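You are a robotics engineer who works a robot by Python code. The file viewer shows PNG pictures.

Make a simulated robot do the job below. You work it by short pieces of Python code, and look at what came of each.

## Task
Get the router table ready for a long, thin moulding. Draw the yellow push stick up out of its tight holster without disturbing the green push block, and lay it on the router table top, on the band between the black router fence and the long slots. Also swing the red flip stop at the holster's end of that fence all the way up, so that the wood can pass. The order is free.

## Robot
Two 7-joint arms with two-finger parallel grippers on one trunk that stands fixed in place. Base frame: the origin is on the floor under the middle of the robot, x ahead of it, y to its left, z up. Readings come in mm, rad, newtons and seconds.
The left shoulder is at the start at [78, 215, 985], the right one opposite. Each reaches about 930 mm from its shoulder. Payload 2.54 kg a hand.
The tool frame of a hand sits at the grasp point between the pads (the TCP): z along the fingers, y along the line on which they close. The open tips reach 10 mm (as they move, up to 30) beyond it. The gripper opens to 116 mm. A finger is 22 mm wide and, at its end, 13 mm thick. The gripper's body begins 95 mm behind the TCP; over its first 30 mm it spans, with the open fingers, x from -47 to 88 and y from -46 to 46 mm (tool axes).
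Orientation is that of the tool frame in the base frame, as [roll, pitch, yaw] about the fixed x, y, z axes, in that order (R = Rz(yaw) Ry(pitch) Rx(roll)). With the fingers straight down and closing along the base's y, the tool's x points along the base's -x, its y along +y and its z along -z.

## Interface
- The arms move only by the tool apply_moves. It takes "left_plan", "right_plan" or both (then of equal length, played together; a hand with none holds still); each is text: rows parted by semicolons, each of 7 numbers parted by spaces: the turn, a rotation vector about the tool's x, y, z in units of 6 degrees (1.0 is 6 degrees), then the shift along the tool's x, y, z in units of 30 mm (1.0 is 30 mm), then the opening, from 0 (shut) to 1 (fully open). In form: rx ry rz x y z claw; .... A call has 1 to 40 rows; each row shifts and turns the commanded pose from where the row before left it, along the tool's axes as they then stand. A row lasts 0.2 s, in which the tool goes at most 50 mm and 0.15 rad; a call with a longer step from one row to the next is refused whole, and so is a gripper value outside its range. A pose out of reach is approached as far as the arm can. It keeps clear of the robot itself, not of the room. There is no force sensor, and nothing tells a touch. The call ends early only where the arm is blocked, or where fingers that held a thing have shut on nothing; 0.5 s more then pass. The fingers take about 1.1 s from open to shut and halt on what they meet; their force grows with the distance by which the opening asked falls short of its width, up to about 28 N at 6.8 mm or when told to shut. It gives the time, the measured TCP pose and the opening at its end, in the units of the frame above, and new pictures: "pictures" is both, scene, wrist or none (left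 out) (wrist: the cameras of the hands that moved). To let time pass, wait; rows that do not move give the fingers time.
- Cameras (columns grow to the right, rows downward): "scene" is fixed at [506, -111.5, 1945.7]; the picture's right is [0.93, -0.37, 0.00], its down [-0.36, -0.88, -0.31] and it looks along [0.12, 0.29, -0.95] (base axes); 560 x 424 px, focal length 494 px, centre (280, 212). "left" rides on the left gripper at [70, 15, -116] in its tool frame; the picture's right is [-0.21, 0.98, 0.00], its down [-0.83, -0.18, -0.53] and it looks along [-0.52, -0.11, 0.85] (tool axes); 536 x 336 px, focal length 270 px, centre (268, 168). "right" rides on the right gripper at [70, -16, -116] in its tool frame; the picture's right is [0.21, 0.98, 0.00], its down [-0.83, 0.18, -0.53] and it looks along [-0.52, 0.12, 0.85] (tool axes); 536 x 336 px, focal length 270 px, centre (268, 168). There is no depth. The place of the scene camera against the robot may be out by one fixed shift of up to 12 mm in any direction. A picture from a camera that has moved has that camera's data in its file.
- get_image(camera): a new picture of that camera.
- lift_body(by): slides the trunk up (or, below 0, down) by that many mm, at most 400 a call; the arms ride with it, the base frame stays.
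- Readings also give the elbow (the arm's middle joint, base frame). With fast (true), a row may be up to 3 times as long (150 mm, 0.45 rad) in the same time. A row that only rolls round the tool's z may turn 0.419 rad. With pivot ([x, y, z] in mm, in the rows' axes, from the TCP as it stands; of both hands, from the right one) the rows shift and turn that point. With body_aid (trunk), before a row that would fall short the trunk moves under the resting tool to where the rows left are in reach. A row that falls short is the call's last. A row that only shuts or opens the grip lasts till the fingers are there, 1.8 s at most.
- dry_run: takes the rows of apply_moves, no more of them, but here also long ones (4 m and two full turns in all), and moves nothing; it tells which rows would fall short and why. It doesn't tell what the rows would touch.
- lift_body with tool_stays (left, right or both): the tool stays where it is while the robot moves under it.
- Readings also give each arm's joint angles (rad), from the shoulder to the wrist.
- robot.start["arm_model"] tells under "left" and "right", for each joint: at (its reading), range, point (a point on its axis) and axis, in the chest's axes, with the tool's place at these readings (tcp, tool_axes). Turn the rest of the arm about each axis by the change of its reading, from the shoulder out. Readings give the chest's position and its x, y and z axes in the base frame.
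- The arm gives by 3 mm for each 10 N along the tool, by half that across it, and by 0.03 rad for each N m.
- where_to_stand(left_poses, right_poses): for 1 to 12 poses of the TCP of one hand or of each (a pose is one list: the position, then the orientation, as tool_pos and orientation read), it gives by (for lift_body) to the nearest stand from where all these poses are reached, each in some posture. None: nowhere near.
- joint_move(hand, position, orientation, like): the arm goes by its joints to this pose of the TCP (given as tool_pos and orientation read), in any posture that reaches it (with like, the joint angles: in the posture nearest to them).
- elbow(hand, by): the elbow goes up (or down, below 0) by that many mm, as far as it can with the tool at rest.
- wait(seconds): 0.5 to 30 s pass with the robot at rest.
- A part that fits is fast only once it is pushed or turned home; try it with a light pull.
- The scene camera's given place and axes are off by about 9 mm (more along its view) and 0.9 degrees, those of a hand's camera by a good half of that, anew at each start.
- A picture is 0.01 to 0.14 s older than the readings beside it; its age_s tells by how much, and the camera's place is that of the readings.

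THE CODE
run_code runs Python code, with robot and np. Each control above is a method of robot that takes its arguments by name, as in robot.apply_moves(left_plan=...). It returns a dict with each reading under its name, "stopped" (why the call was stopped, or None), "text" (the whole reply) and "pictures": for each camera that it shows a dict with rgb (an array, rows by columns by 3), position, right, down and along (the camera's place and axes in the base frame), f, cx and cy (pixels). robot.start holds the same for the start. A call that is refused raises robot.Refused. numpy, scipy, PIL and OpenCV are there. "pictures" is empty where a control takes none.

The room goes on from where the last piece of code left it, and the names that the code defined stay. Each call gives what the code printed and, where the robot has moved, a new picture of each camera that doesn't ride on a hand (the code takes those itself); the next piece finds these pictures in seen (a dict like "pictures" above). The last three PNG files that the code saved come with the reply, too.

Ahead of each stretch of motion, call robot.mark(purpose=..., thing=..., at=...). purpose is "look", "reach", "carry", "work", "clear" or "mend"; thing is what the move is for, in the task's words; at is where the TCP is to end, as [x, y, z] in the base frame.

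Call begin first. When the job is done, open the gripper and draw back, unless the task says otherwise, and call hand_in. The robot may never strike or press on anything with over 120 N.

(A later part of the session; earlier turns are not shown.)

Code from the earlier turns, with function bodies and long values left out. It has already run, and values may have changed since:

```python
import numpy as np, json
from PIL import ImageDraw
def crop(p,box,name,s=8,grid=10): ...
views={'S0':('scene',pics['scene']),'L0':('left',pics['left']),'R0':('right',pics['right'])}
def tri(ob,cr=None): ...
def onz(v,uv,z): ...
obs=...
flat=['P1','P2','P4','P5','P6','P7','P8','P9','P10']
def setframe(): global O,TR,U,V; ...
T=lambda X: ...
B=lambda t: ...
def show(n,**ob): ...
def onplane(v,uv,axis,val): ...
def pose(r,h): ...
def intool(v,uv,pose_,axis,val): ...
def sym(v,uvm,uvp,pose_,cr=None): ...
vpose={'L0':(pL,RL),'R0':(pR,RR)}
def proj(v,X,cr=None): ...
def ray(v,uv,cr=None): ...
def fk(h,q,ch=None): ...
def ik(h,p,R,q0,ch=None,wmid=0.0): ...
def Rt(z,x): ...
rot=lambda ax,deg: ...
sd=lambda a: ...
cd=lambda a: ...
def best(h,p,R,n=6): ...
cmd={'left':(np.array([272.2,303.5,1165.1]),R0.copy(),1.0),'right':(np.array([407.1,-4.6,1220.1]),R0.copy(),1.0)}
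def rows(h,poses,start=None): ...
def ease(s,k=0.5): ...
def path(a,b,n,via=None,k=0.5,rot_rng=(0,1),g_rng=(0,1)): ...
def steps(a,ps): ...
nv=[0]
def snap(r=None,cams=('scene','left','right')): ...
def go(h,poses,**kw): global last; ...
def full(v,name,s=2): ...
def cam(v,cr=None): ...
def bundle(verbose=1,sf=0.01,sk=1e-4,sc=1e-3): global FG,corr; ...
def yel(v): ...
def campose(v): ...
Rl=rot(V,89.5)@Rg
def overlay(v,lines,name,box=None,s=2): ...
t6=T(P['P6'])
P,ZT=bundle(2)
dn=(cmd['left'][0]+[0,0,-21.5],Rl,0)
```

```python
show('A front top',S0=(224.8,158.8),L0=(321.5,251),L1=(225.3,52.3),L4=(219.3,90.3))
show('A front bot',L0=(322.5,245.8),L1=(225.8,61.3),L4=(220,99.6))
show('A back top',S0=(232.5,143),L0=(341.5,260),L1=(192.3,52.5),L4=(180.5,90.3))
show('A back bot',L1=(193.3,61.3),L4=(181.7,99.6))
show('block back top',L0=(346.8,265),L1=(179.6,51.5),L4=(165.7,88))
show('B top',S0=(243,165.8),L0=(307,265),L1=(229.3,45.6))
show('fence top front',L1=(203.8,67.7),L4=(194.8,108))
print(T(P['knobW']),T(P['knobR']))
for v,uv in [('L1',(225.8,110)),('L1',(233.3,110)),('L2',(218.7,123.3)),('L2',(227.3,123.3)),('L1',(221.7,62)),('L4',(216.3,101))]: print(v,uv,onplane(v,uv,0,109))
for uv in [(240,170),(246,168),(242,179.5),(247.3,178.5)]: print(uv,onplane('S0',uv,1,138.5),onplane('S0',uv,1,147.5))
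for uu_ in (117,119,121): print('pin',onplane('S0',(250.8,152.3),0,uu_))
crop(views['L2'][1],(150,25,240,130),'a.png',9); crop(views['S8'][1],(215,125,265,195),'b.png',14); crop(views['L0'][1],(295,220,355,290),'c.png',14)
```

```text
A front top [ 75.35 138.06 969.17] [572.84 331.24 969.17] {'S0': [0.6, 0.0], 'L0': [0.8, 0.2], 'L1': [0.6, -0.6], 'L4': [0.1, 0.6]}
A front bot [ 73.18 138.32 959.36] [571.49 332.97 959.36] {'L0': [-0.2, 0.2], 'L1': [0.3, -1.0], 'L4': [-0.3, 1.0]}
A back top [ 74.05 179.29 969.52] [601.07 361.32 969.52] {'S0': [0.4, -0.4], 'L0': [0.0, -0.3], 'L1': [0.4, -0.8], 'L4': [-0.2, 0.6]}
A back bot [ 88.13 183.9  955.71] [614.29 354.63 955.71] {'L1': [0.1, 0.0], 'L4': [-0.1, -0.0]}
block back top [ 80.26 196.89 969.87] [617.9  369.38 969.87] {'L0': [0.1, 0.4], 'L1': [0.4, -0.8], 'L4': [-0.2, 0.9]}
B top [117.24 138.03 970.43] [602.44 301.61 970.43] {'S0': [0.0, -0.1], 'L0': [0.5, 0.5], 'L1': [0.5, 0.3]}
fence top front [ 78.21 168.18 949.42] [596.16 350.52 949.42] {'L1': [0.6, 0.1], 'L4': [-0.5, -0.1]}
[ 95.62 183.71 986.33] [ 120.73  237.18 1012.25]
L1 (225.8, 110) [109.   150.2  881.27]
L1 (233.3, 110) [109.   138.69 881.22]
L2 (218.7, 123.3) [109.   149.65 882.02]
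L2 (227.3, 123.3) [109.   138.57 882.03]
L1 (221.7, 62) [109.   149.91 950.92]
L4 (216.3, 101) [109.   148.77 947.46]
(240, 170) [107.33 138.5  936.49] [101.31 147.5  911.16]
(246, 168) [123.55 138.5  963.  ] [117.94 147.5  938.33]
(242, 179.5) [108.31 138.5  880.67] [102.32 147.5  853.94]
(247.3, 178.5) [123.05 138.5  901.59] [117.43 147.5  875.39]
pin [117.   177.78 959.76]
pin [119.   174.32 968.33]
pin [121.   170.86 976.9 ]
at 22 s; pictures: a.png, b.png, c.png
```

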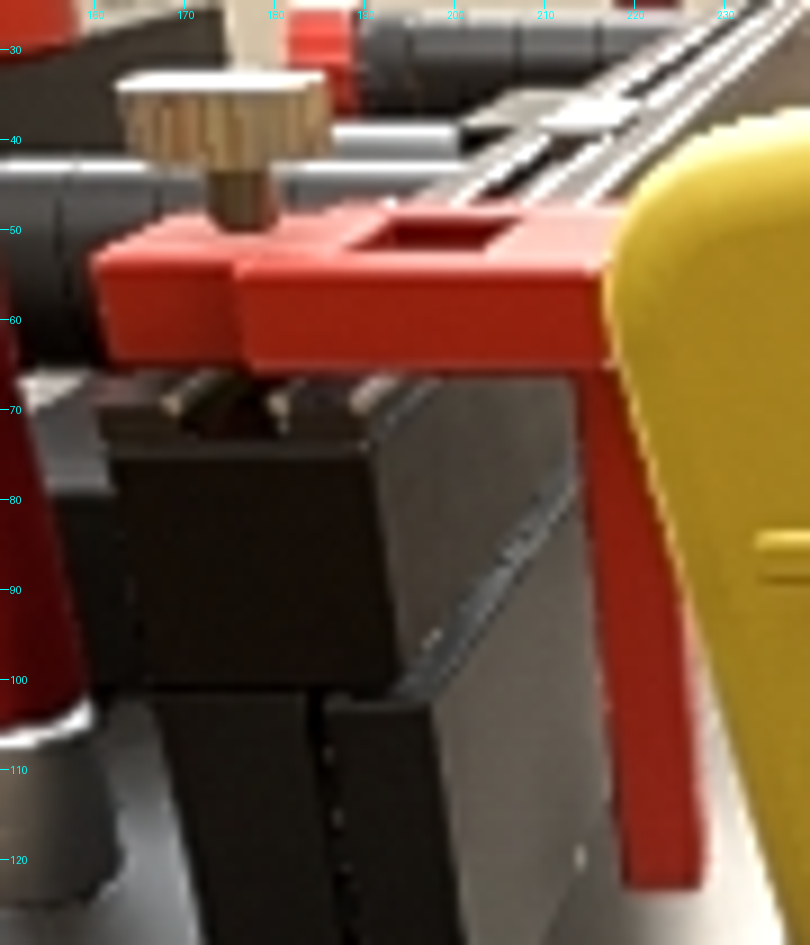

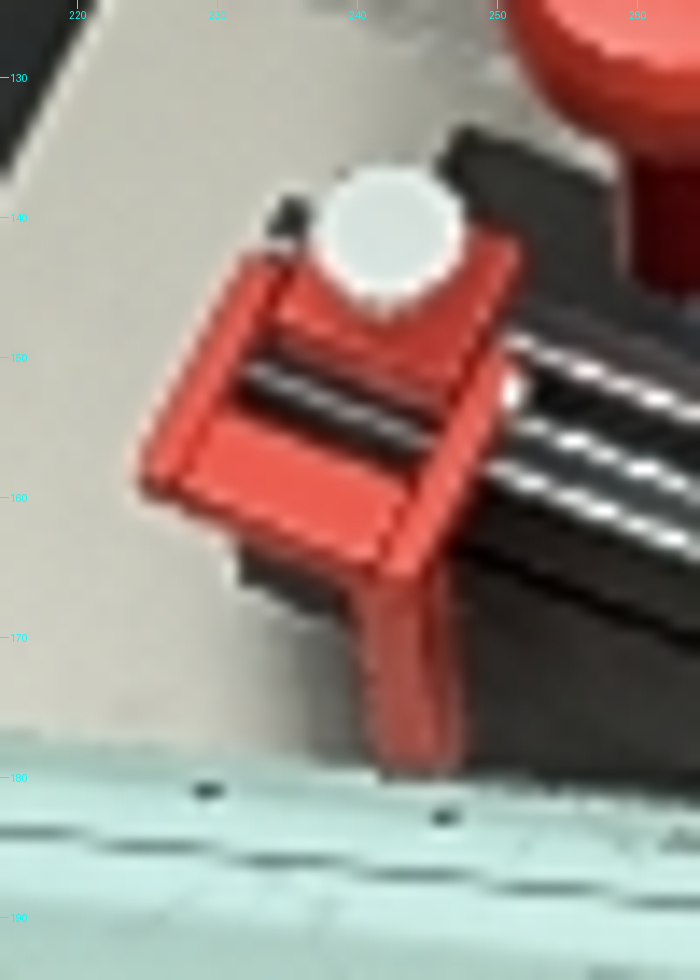

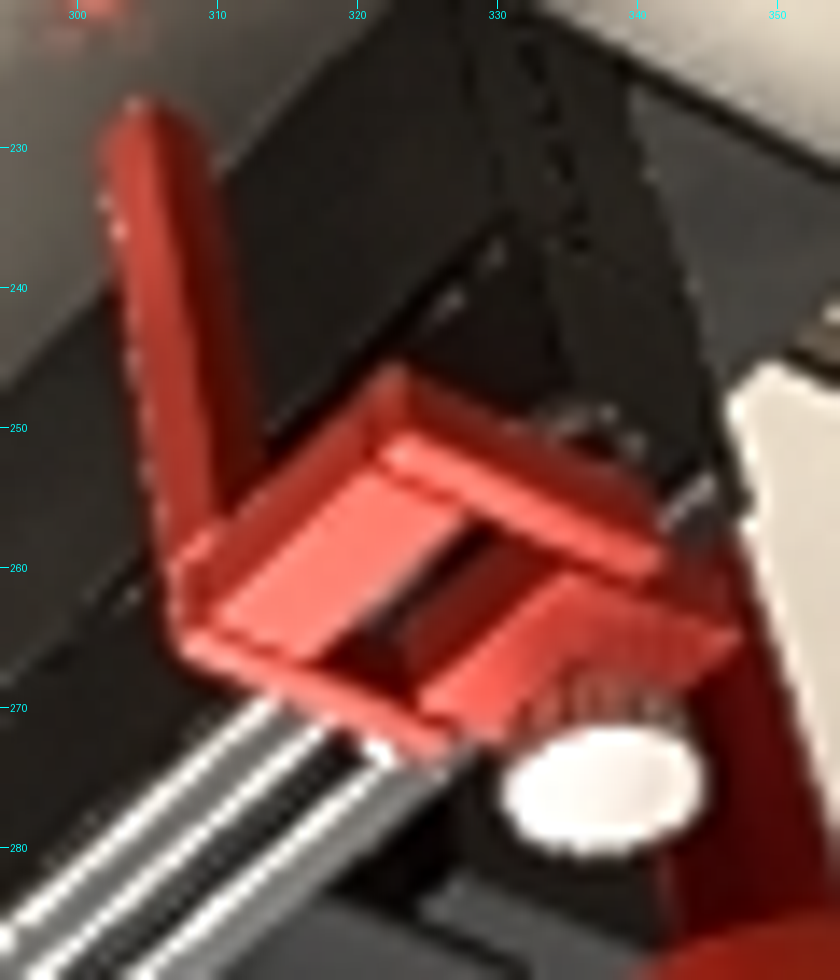

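```python
H=np.array([112,175.5,964.]); G0=np.array([112,143.,897.])
def swing(th,beta,g,back=0,H_=None,G_=None):
    H_=H if H_ is None else H_; G_=G0 if G_ is None else G_
    G=H_+rot([1,0,0],-th)@(G_-H_); R=Rt([0,sd(beta),-cd(beta)],[0,cd(beta),sd(beta)])
    return (B(G)-(19+back)*R[:,2],R,g)
for th in (0,45,90,110,135,160): print(th,H+rot([1,0,0],-th)@(G0-H))
pre2=swing(0,55,0.3,back=40)
c=T(cmd['left'][0])
pb=path(cmd['left'],pre2,22,via=[B([c[0],c[1],1020]),B([150,30,990])],k=0.5,rot_rng=(0.1,0.97),g_rng=(0.3,0.7))
print(steps(cmd['left'],pb))
for ps in pb[:6]+pb[6::3]: print(T(ps[0]),ps[1][:,2]@TR,ps[1][:,0]@TR)
sw=[swing(th,55-0.35*th,0) for th in range(0,161,16)]
print(robot.dry_run(left_plan=rows('left',pb+sw))['text'])
q=np.array(last['left_joint angles'])
for ps in pb[1::2]+sw:
    q,e=ik('left',ps[0],ps[1],q,wmid=0.5); _,_,pts=fk('left',q); print(T(ps[0]),q,round(e,1),'elb',T(pts[3]),'wr',T(pts[5]))
```

```text
0 [112. 143. 897.]
45 [112.   105.14 939.6 ]
90 [112.  108.5 996.5]
110 [ 112.    123.66 1017.46]
135 [ 112.    151.1  1034.36]
160 [ 112.    183.12 1038.08]
(np.float64(16.800443621964046), 0.10482454705964601)
[325.97  79.68 907.58] [ 0.01 -0.   -1.  ] [0.98 0.22 0.01]
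[324.65  79.32 917.85] [ 0.01 -0.   -1.  ] [0.98 0.22 0.01]
[321.95  78.61 928.72] [ 0.01 -0.   -1.  ] [0.98 0.22 0.01]
[317.52  77.48 939.6 ] [ 0.03  0.03 -1.  ] [0.96 0.27 0.04]
[311.11  75.92 949.96] [ 0.06  0.08 -1.  ] [0.94 0.32 0.08]
[302.62  73.98 959.37] [ 0.09  0.13 -0.99] [0.91 0.38 0.13]
[292.03  71.73 967.44] [ 0.12  0.18 -0.98] [0.88 0.44 0.19]
[249.79  64.74 981.42] [ 0.17  0.36 -0.92] [0.72 0.59 0.36]
[200.06  61.49 979.34] [ 0.17  0.54 -0.83] [0.51 0.67 0.54]
[155.74  66.36 965.27] [ 0.12  0.68 -0.72] [0.29 0.67 0.68]
[126.04  79.39 946.58] [ 0.04  0.78 -0.62] [0.09 0.62 0.78]
[112.    94.67 930.84] [ 0.    0.82 -0.57] [0.   0.57 0.82]
every row is in reach
[324.65  79.32 917.85] [ 1.89  0.2  -1.75  0.74 -1.27  1.72 -0.03] 0.0 elb [   3.61  -23.86 1092.68] wr [ 322.59   79.33 1152.74]
[317.52  77.48 939.6 ] [ 1.96  0.24 -1.79  0.82 -1.24  1.7   0.05] 0.0 elb [ -12.6   -20.68 1111.54] wr [ 309.71   69.8  1174.24]
[302.62  73.98 959.37] [ 2.04  0.34 -1.83  1.05 -1.26  1.61  0.28] 0.0 elb [ -49.9    -9.76 1133.42] wr [ 281.33   44.33 1191.41]
[279.51  69.32 973.9 ] [ 2.12  0.44 -1.85  1.28 -1.33  1.55  0.55] 0.0 elb [ -89.57   -1.79 1150.07] wr [ 247.03   13.61 1199.78]
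[249.79  64.74 981.42] [ 2.19  0.54 -1.86  1.5  -1.44  1.52  0.83] 0.0 elb [-127.37    3.56 1159.68] wr [ 210.38  -19.34 1197.19]
[216.66  61.83 981.67] [ 2.23  0.62 -1.88  1.71 -1.57  1.53  1.11] 0.0 elb [-159.24    7.02 1162.83] wr [ 175.79  -50.64 1183.8 ]
[184.09  62.09 975.65] [ 2.27  0.68 -1.91  1.88 -1.69  1.57  1.37] 0.0 elb [-182.3     9.26 1161.92] wr [ 147.33  -76.47 1161.73]
[155.74  66.36 965.27] [ 2.28  0.72 -1.96  2.   -1.8   1.63  1.61] 0.0 elb [-195.38   10.76 1159.65] wr [ 127.68  -94.15 1134.46]
[134.07  74.39 952.83] [ 2.28  0.73 -2.02  2.08 -1.9   1.68  1.82] 0.0 elb [-199.     11.91 1157.53] wr [ 117.48 -102.93 1105.99]
[119.8   84.68 940.67] [ 2.28  0.72 -2.08  2.11 -1.98  1.72  1.98] 0.0 elb [-195.6    12.93 1155.79] wr [ 115.14 -104.24 1080.18]
[112.    94.67 930.84] [ 2.26  0.73 -2.11  2.12 -2.02  1.73  2.03] 0.0 elb [-197.67   15.65 1150.75] wr [ 111.99  -97.76 1065.56]
[112.   127.44 907.9 ] [ 2.19  0.78 -2.13  2.07 -2.12  1.68  1.99] 0.0 elb [-204.73   26.49 1128.22] wr [ 111.99  -65.   1042.61]
[112.   111.37 920.92] [ 2.21  0.79 -2.06  2.06 -1.99  1.68  1.94] 0.0 elb [-210.83   24.05 1132.97] wr [ 111.99  -67.   1073.77]
[112.    99.28 938.12] [ 2.25  0.8  -2.01  2.02 -1.85  1.69  1.87] 0.0 elb [-216.6    20.07 1140.48] wr [ 111.99  -63.32 1107.64]
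[112.    92.21 958.25] [ 2.29  0.8  -1.98  1.95 -1.72  1.69  1.8 ] 0.0 elb [-221.56   15.63 1148.39] wr [ 111.99  -53.07 1142.84]
[112.    90.8  979.85] [ 2.32  0.8  -1.95  1.87 -1.6   1.7   1.71] 0.0 elb [-224.61   11.38 1155.69] wr [ 111.99  -35.78 1177.73]
[ 112.     95.25 1001.3 ] [ 2.35  0.79 -1.94  1.75 -1.49  1.72  1.62] 0.0 elb [-224.62    7.63 1162.23] wr [ 111.99  -11.41 1210.59]
[ 112.    105.33 1021.02] [ 2.36  0.77 -1.94  1.62 -1.39  1.74  1.51] 0.0 elb [-220.65    4.49 1168.12] wr [ 111.99   19.6  1239.71]
[ 112.    120.38 1037.51] [ 2.36  0.74 -1.96  1.46 -1.31  1.77  1.4 ] 0.0 elb [-211.88    1.99 1173.23] wr [ 111.99   56.4  1263.53]
[ 112.    139.35 1049.56] [ 2.35  0.7  -1.98  1.28 -1.22  1.8   1.27] 0.0 elb [-197.38    0.18 1176.92] wr [ 111.99   97.73 1280.74]
[ 112.    160.89 1056.25] [ 2.32  0.64 -2.02  1.08 -1.15  1.85  1.14] 0.0 elb [-175.95   -0.86 1177.8 ] wr [ 111.99  142.03 1290.39]
[ 112.    183.46 1057.07] [ 2.26  0.57 -2.05  0.84 -1.08  1.91  1.  ] 0.0 elb [-145.42   -1.35 1173.34] wr [ 111.99  187.54 1291.94]
at 22 s; pictures: scene
```

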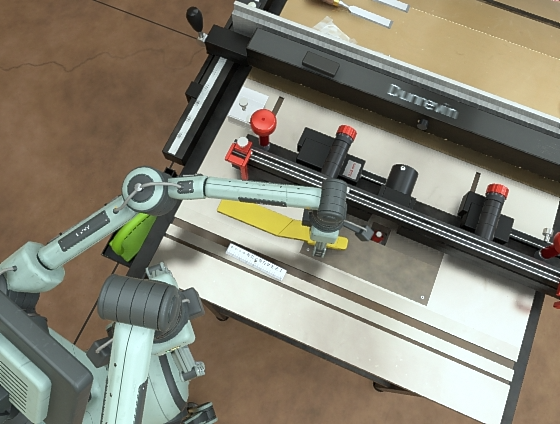

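```python
pb=path(cmd['left'],pre2,20,via=[B([c[0],c[1],1010]),B([165,72,960])],k=0.5,rot_rng=(0.1,0.97),g_rng=(0.3,0.7))
print(steps(cmd['left'],pb),robot.dry_run(left_plan=rows('left',pb+sw))['text'])
robot.mark(purpose='reach',thing='red flip stop',at=swing(0,55,0)[0].tolist())
r=go('left',pb,pictures='both')
full('L9','a.png'); full('S9','b.png'); full('R9','c.png')
```

```text
(np.float64(18.082895866562907), 0.11526691158287751) every row is in reach
stopped None t 26.0 tcp [111.98  94.58 929.5 ] err [-0.02 -0.09 -1.34] rot err deg [ 0.29  0.08 -0.08] open 35.6
q [2.192, 0.764, -2.03, 2.128, -2.065, 1.78, 2.005] elbow [297.8, 441.0, 1130.9] chest [47.5, 0.5, 984.6]
views 9
at 26 s; pictures: scene, a.png, b.png, c.png
```

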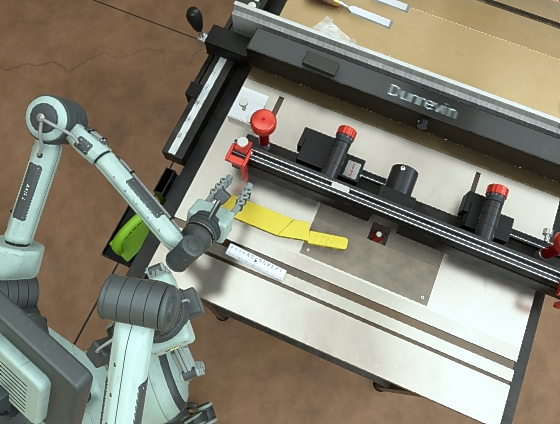

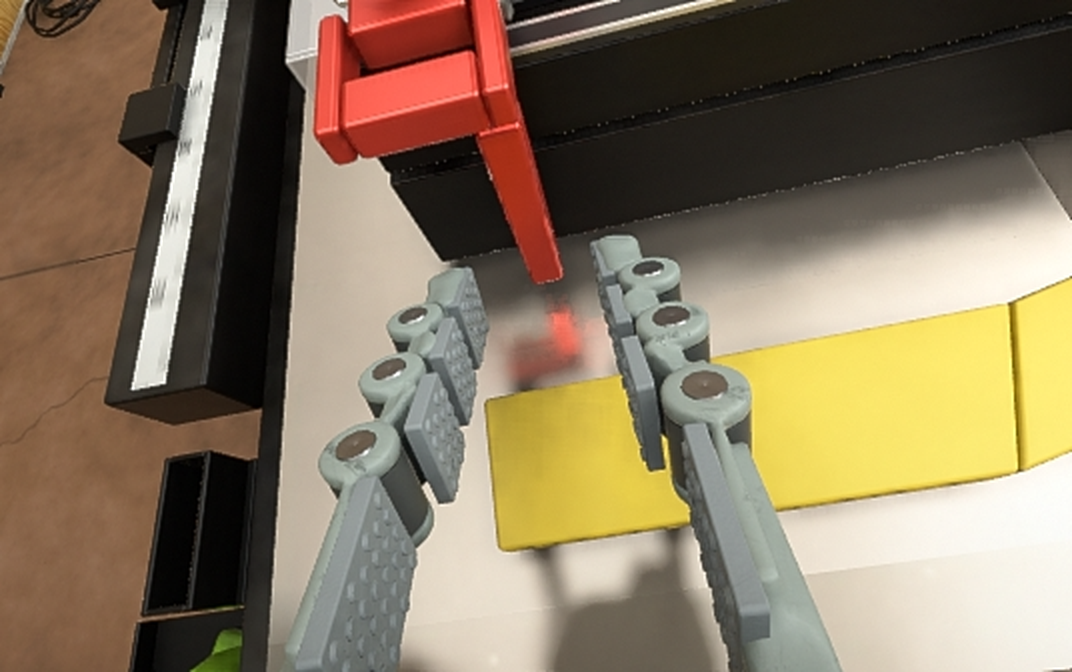

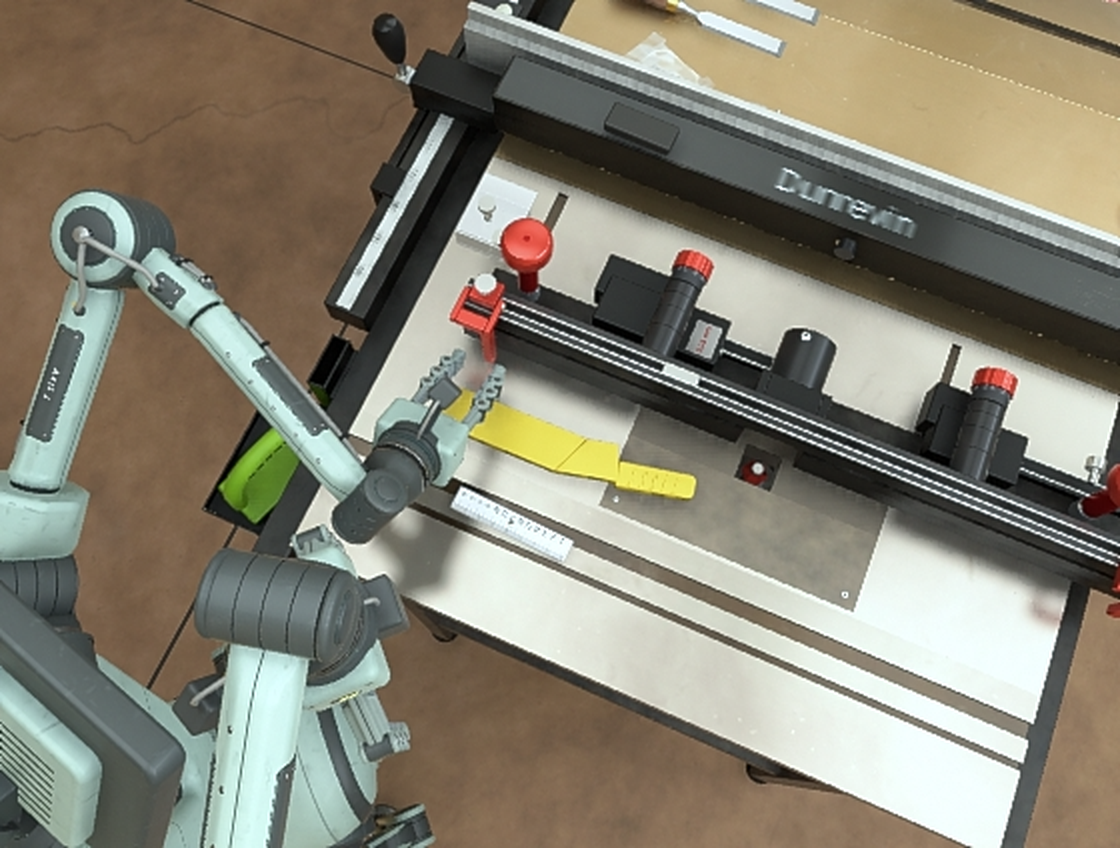

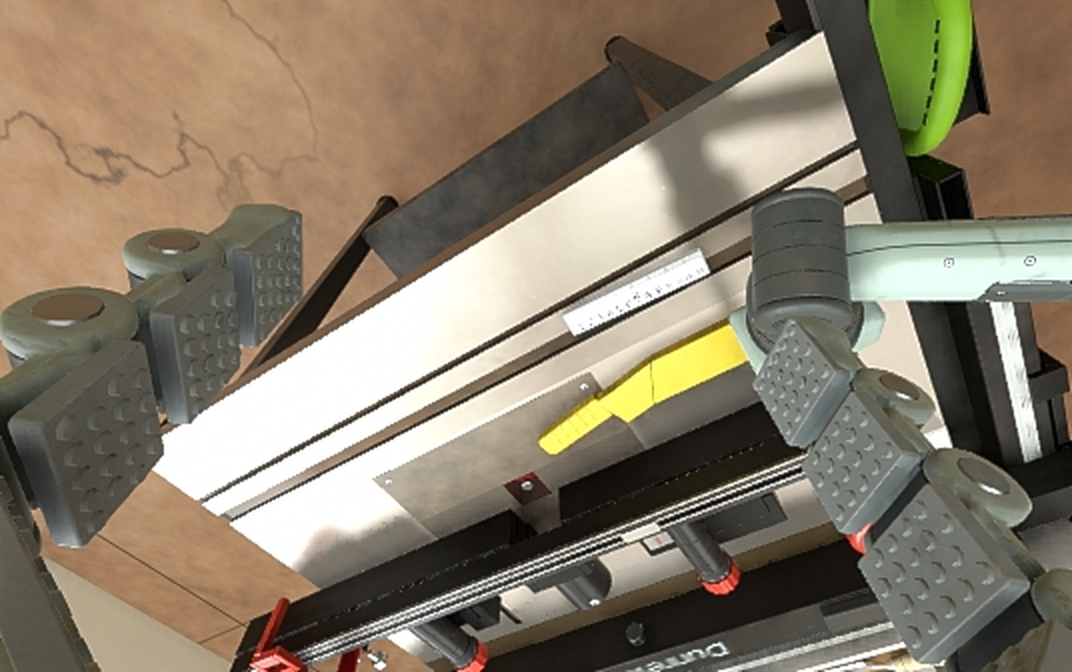

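```python
for uv in [(267,141.7),(281.5,138.8),(237.5,68.5),(262,62)]: print(uv,onplane('L9',uv,1,138.5))
show('leg bottom left',L9=(267,141.7),L1=(233.3,110),L2=(227.3,123.3))
show('fbase',L9=(220,130.5),L1=(213.5,126.3),L2=(202.5,144.5),L0=(325.5,216.5))
print(proj('L9',P['fbase']),proj('L9',P['pf']),proj('L9',P['tapeA']),proj('L9',P['tapeB']))
print(T(campose('L9')[0]))
p,R=campose('L9'); print(sym('L9',(235.5,134.5),(295,122),(p,R)),intool('L9',(235.5,134.5),(p,R),2,29),intool('L9',(295,122),(p,R),2,29))
def box(lo,hi):
    L=[]
    for ax in range(3):
        o=[i for i in range(3) if i!=ax]
        for a in (lo[o[0]],hi[o[0]]):
            for b in (lo[o[1]],hi[o[1]]):
                p=np.zeros((2,3)); p[:,o[0]]=a; p[:,o[1]]=b; p[:,ax]=[lo[ax],hi[ax]]; L.append(p)
    return L
def stopmodel(th,H_=None):
    H_=H if H_ is None else H_
    L=box((107.5,138.3,881.5),(117.5,150,958.5))+box((74,138,958.5),(80,180,970))+box((111.5,138,958.5),(117.5,180,970))
    return [H_+(l-H_)@rot([1,0,0],-th).T for l in L]+[[H_-[45,0,0],H_+[15,0,0]]]
overlay('L9',stopmodel(0),'a.png',(140,0,320,160),6); crop(views['L9'][1],(140,0,320,160),'b.png',6)
```

```text
(267, 141.7) [106.88 138.5  878.3 ]
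(281.5, 138.8) [118.01 138.5  878.27]
(237.5, 68.5) [106.   138.5  955.36]
(262, 62) [118.51 138.5  955.82]
leg bottom left [107.27 137.33 881.76] [594.9  308.16 881.76] {'L9': [-0.1, -0.9], 'L1': [0.7, 0.0], 'L2': [0.8, 0.7]}
fbase [ 68.75 162.7  871.38] [585.6  353.34 871.38] {'L9': [-0.0, -1.1], 'L1': [0.4, 0.1], 'L2': [0.8, 0.2], 'L0': [0.1, -0.9]}
[222.6  127.97] [510.01  70.17] [ 64.12 193.57] [ 81.15 190.22]
[112.33  95.   929.  ]
(array([13.64, 16.64, 17.95]), array([-0.03, -0.16,  0.03,  0.16])) [  8.92 -19.15  29.  ] [ 9.13 16.85 29.  ]
at 26 s; pictures: a.png, b.png
```

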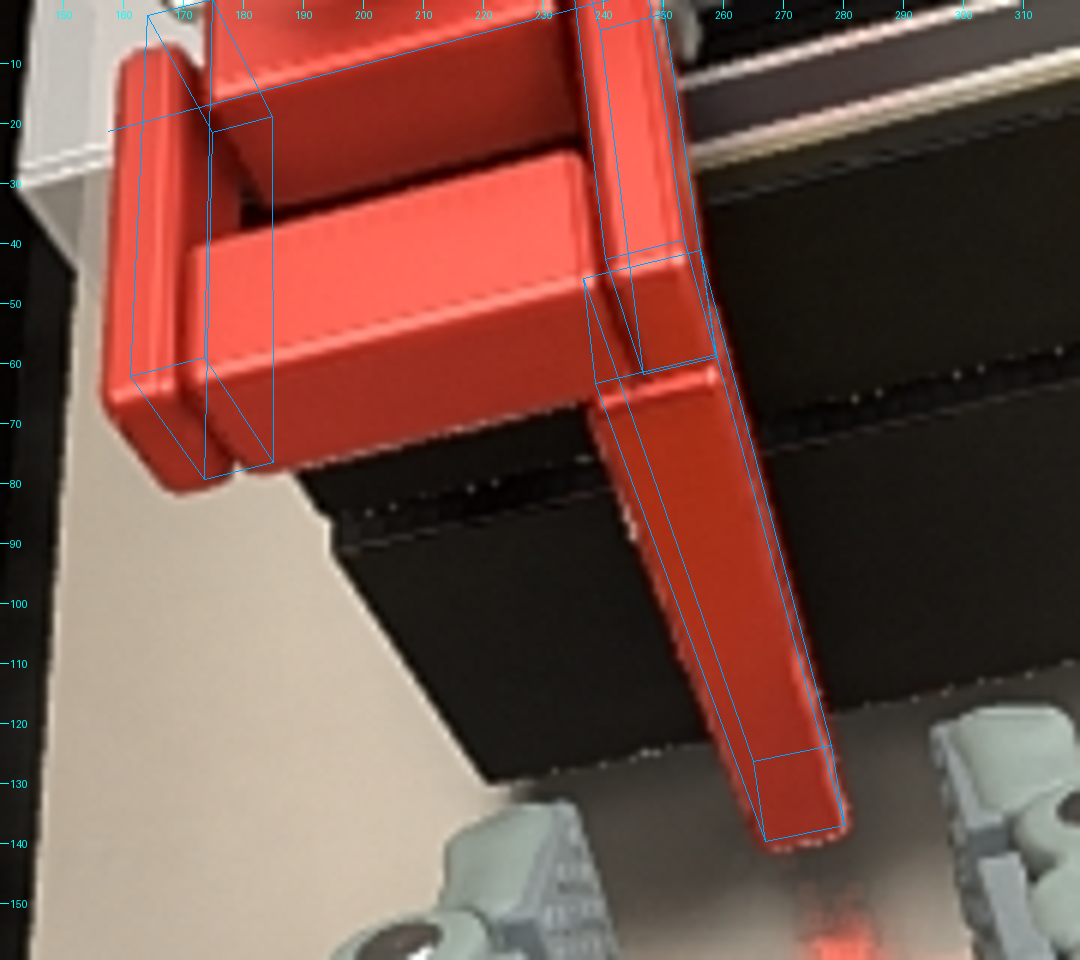

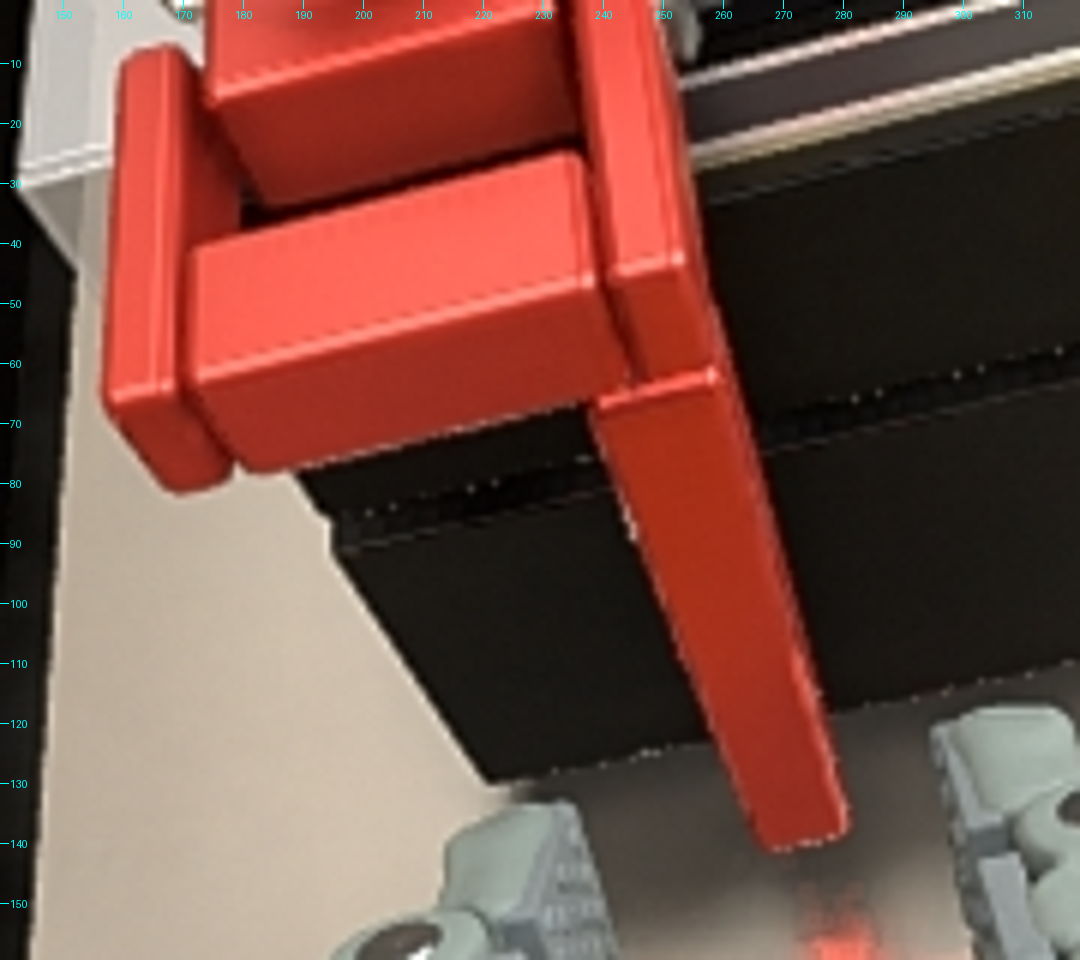

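```python
H=np.array([113,174.3,964.5]); G0=np.array([113,142.,897.5])
gp=swing(0,55,0.2)
robot.mark(purpose='reach',thing='red flip stop',at=gp[0].tolist())
GS=0.06
r=go('left',path(cmd['left'],gp,5,k=0.8)+[(gp[0],gp[1],GS)],pictures='both')
print(T(campose('L10')[0]),T(gp[0]))
full('L10','a.png'); crop(views['S10'][1],(190,115,290,235),'b.png',8); crop(views['L10'][1],(200,80,340,210),'c.png',7)
```

```text
stopped None t 28.2 tcp [113.61 126.47 908.7 ] err [0.61 0.03 0.3 ] rot err deg [ 0.18  0.08 -0.08] open 12.1
q [2.145, 0.801, -2.07, 2.077, -2.145, 1.712, 1.969] elbow [298.3, 452.8, 1113.9] chest [47.7, 0.2, 984.5]
views 10
[113.78 128.09 908.28] [113.   126.44 908.4 ]
at 28 s; pictures: scene, a.png, b.png, c.png
```

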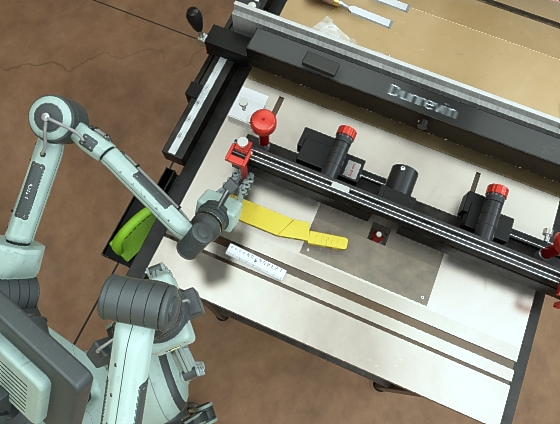

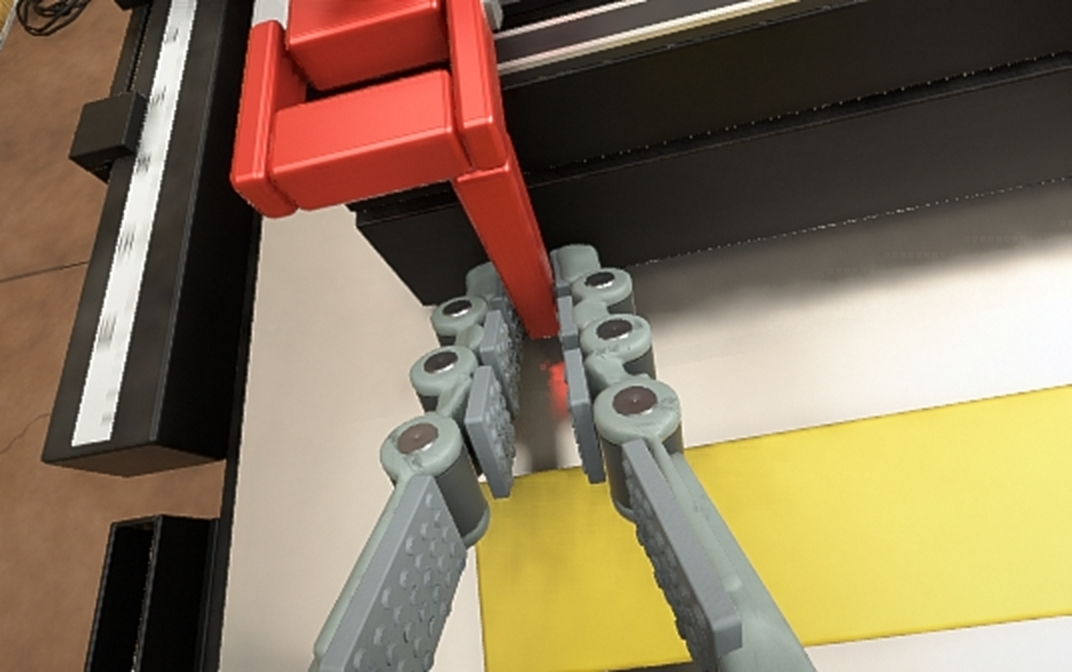

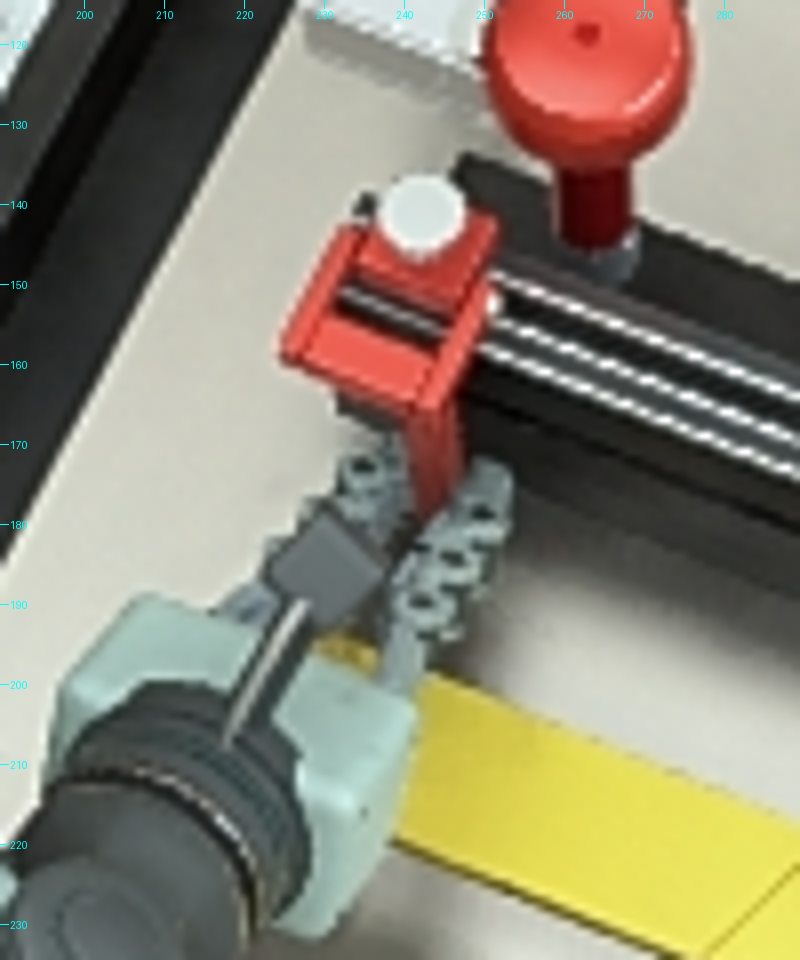

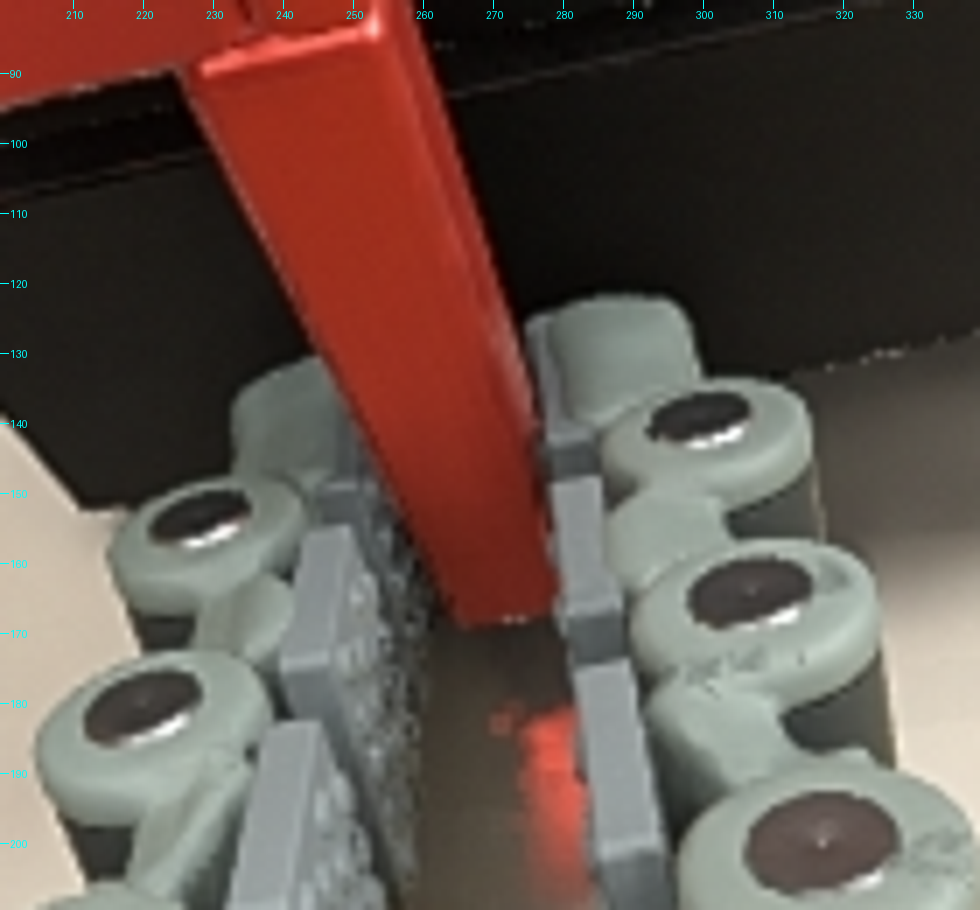

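```python
bet=lambda th:55-0.33*th
robot.mark(purpose='work',thing='red flip stop',at=swing(80,bet(80),GS)[0].tolist())
def arc(a,b,n,k=0.6): return [swing(t,bet(t),GS) for t in [a+(b-a)*ease(i/n,k) for i in range(1,n+1)]]
r=go('left',arc(0,80,12),pictures='both')
def stopmodel(th,H_=None):
    H_=H if H_ is None else H_
    L=box((106.3,137,881.5),(118.3,149,958.5))+box((72.5,137,958.5),(78.5,179,970))+box((111.5,137,958.5),(117.5,179,970))
    return [H_+(l-H_)@rot([1,0,0],-th).T for l in L]+[[H_-[45,0,0],H_+[15,0,0]]]
print(T(campose('L11')[0])-T(cmd['left'][0]))
full('L11','a.png'); overlay('S11',stopmodel(80),'b.png',(190,105,290,215),8); overlay('L11',stopmodel(80),'c.png',(170,20,340,200),6)
```

```text
stopped None t 31.0 tcp [ 112.47   90.83 1003.4 ] err [-0.53 -2.78  2.04] rot err deg [-0.53 -0.13 -0.16] open 12.1
q [2.267, 0.808, -1.822, 1.773, -1.55, 1.787, 1.634] elbow [277.6, 454.1, 1145.7] chest [48.3, 0.3, 984.0]
views 11
[ 0.44 -3.59  2.45]
at 31 s; pictures: scene, a.png, b.png, c.png
```

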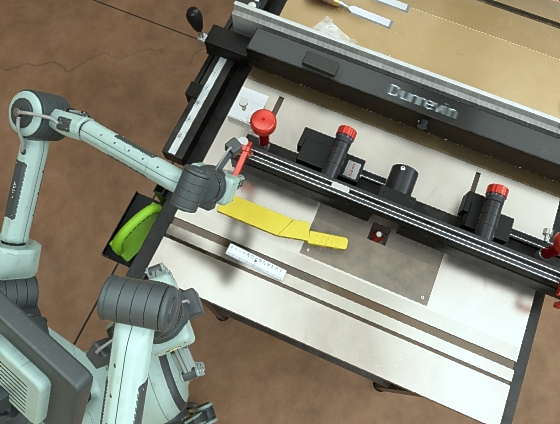

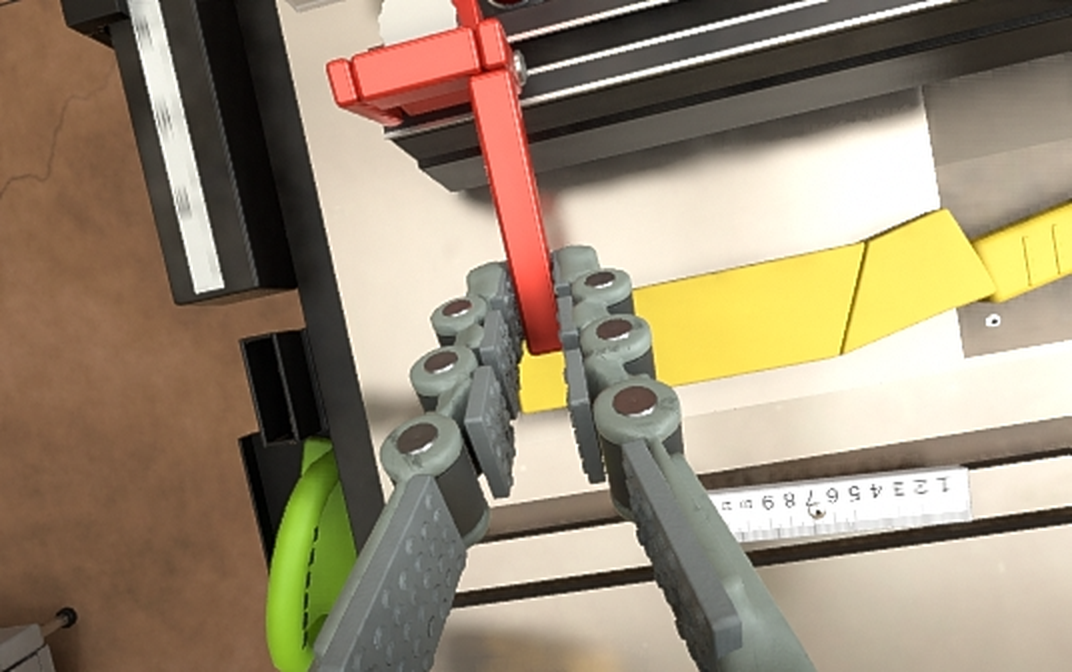

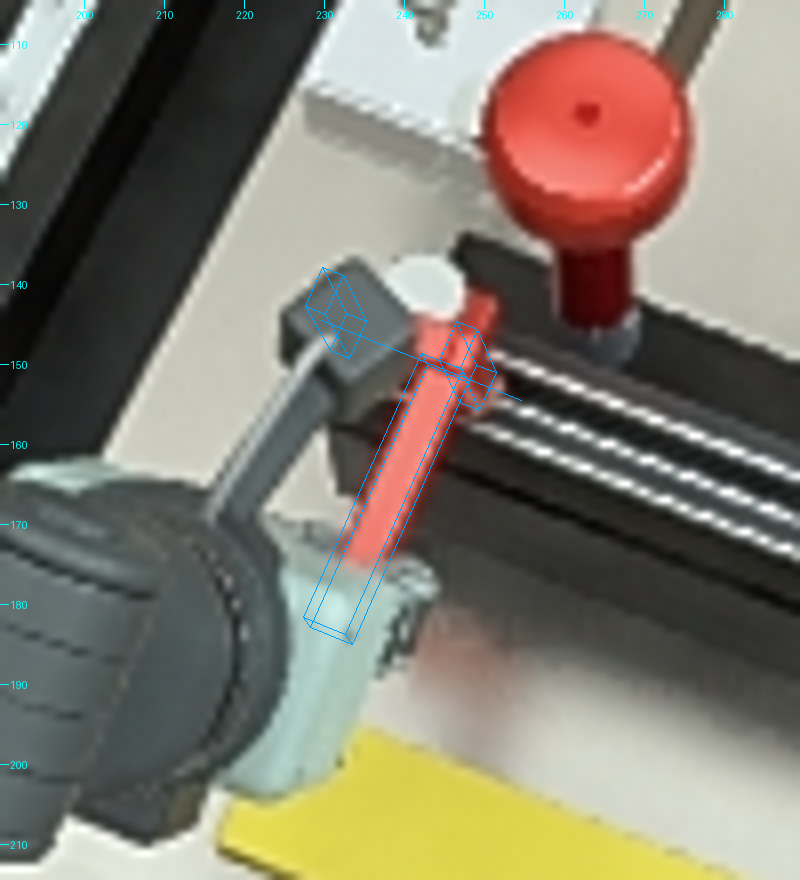

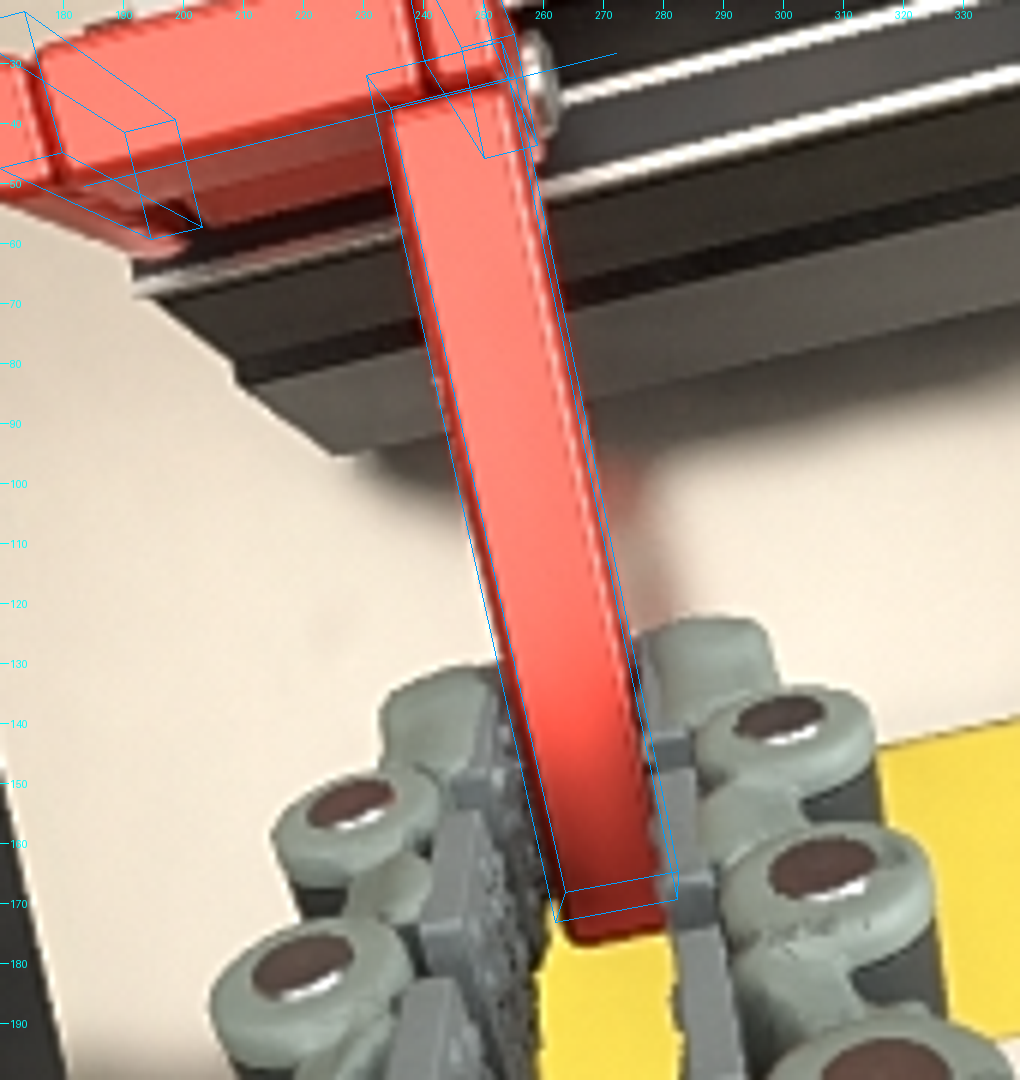

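```python
d=G0-H; G0=H+d*(1+3/np.linalg.norm(d)); GS=0.087
def status(th):
    k='L%d'%nv[0]; e=(0.5*(campose(k)[0]+vpose[k][0])-cmd['left'][0])@TR
    g=rot([1,0,0],-th)@(G0-H); g/=np.linalg.norm(g); t=np.cross([-1,0,0],g)
    print('theta',th,'radial',e@g,'tangential',e@t)
    full(k,'a.png'); overlay('S%d'%nv[0],stopmodel(th),'b.png',(195,95,295,205),8); overlay(k,stopmodel(th),'c.png',(150,10,340,210),5)
    return e@t
robot.mark(purpose='work',thing='red flip stop',at=swing(98,bet(98),GS)[0].tolist())
r=go('left',arc(80,98,4,0.3),pictures='both'); status(98)
```

```text
stopped None t 32.3 tcp [ 111.84  100.94 1025.2 ] err [-1.16 -1.69  0.19] rot err deg [-0.2  -0.24 -0.13] open 12.1
q [2.269, 0.792, -1.792, 1.634, -1.473, 1.824, 1.534] elbow [281.5, 451.6, 1147.2] chest [48.4, 0.3, 984.0]
views 12
theta 98 radial 1.5827663697354883 tangential -1.0683428466722367
at 32 s; pictures: scene, a.png, b.png, c.png
```

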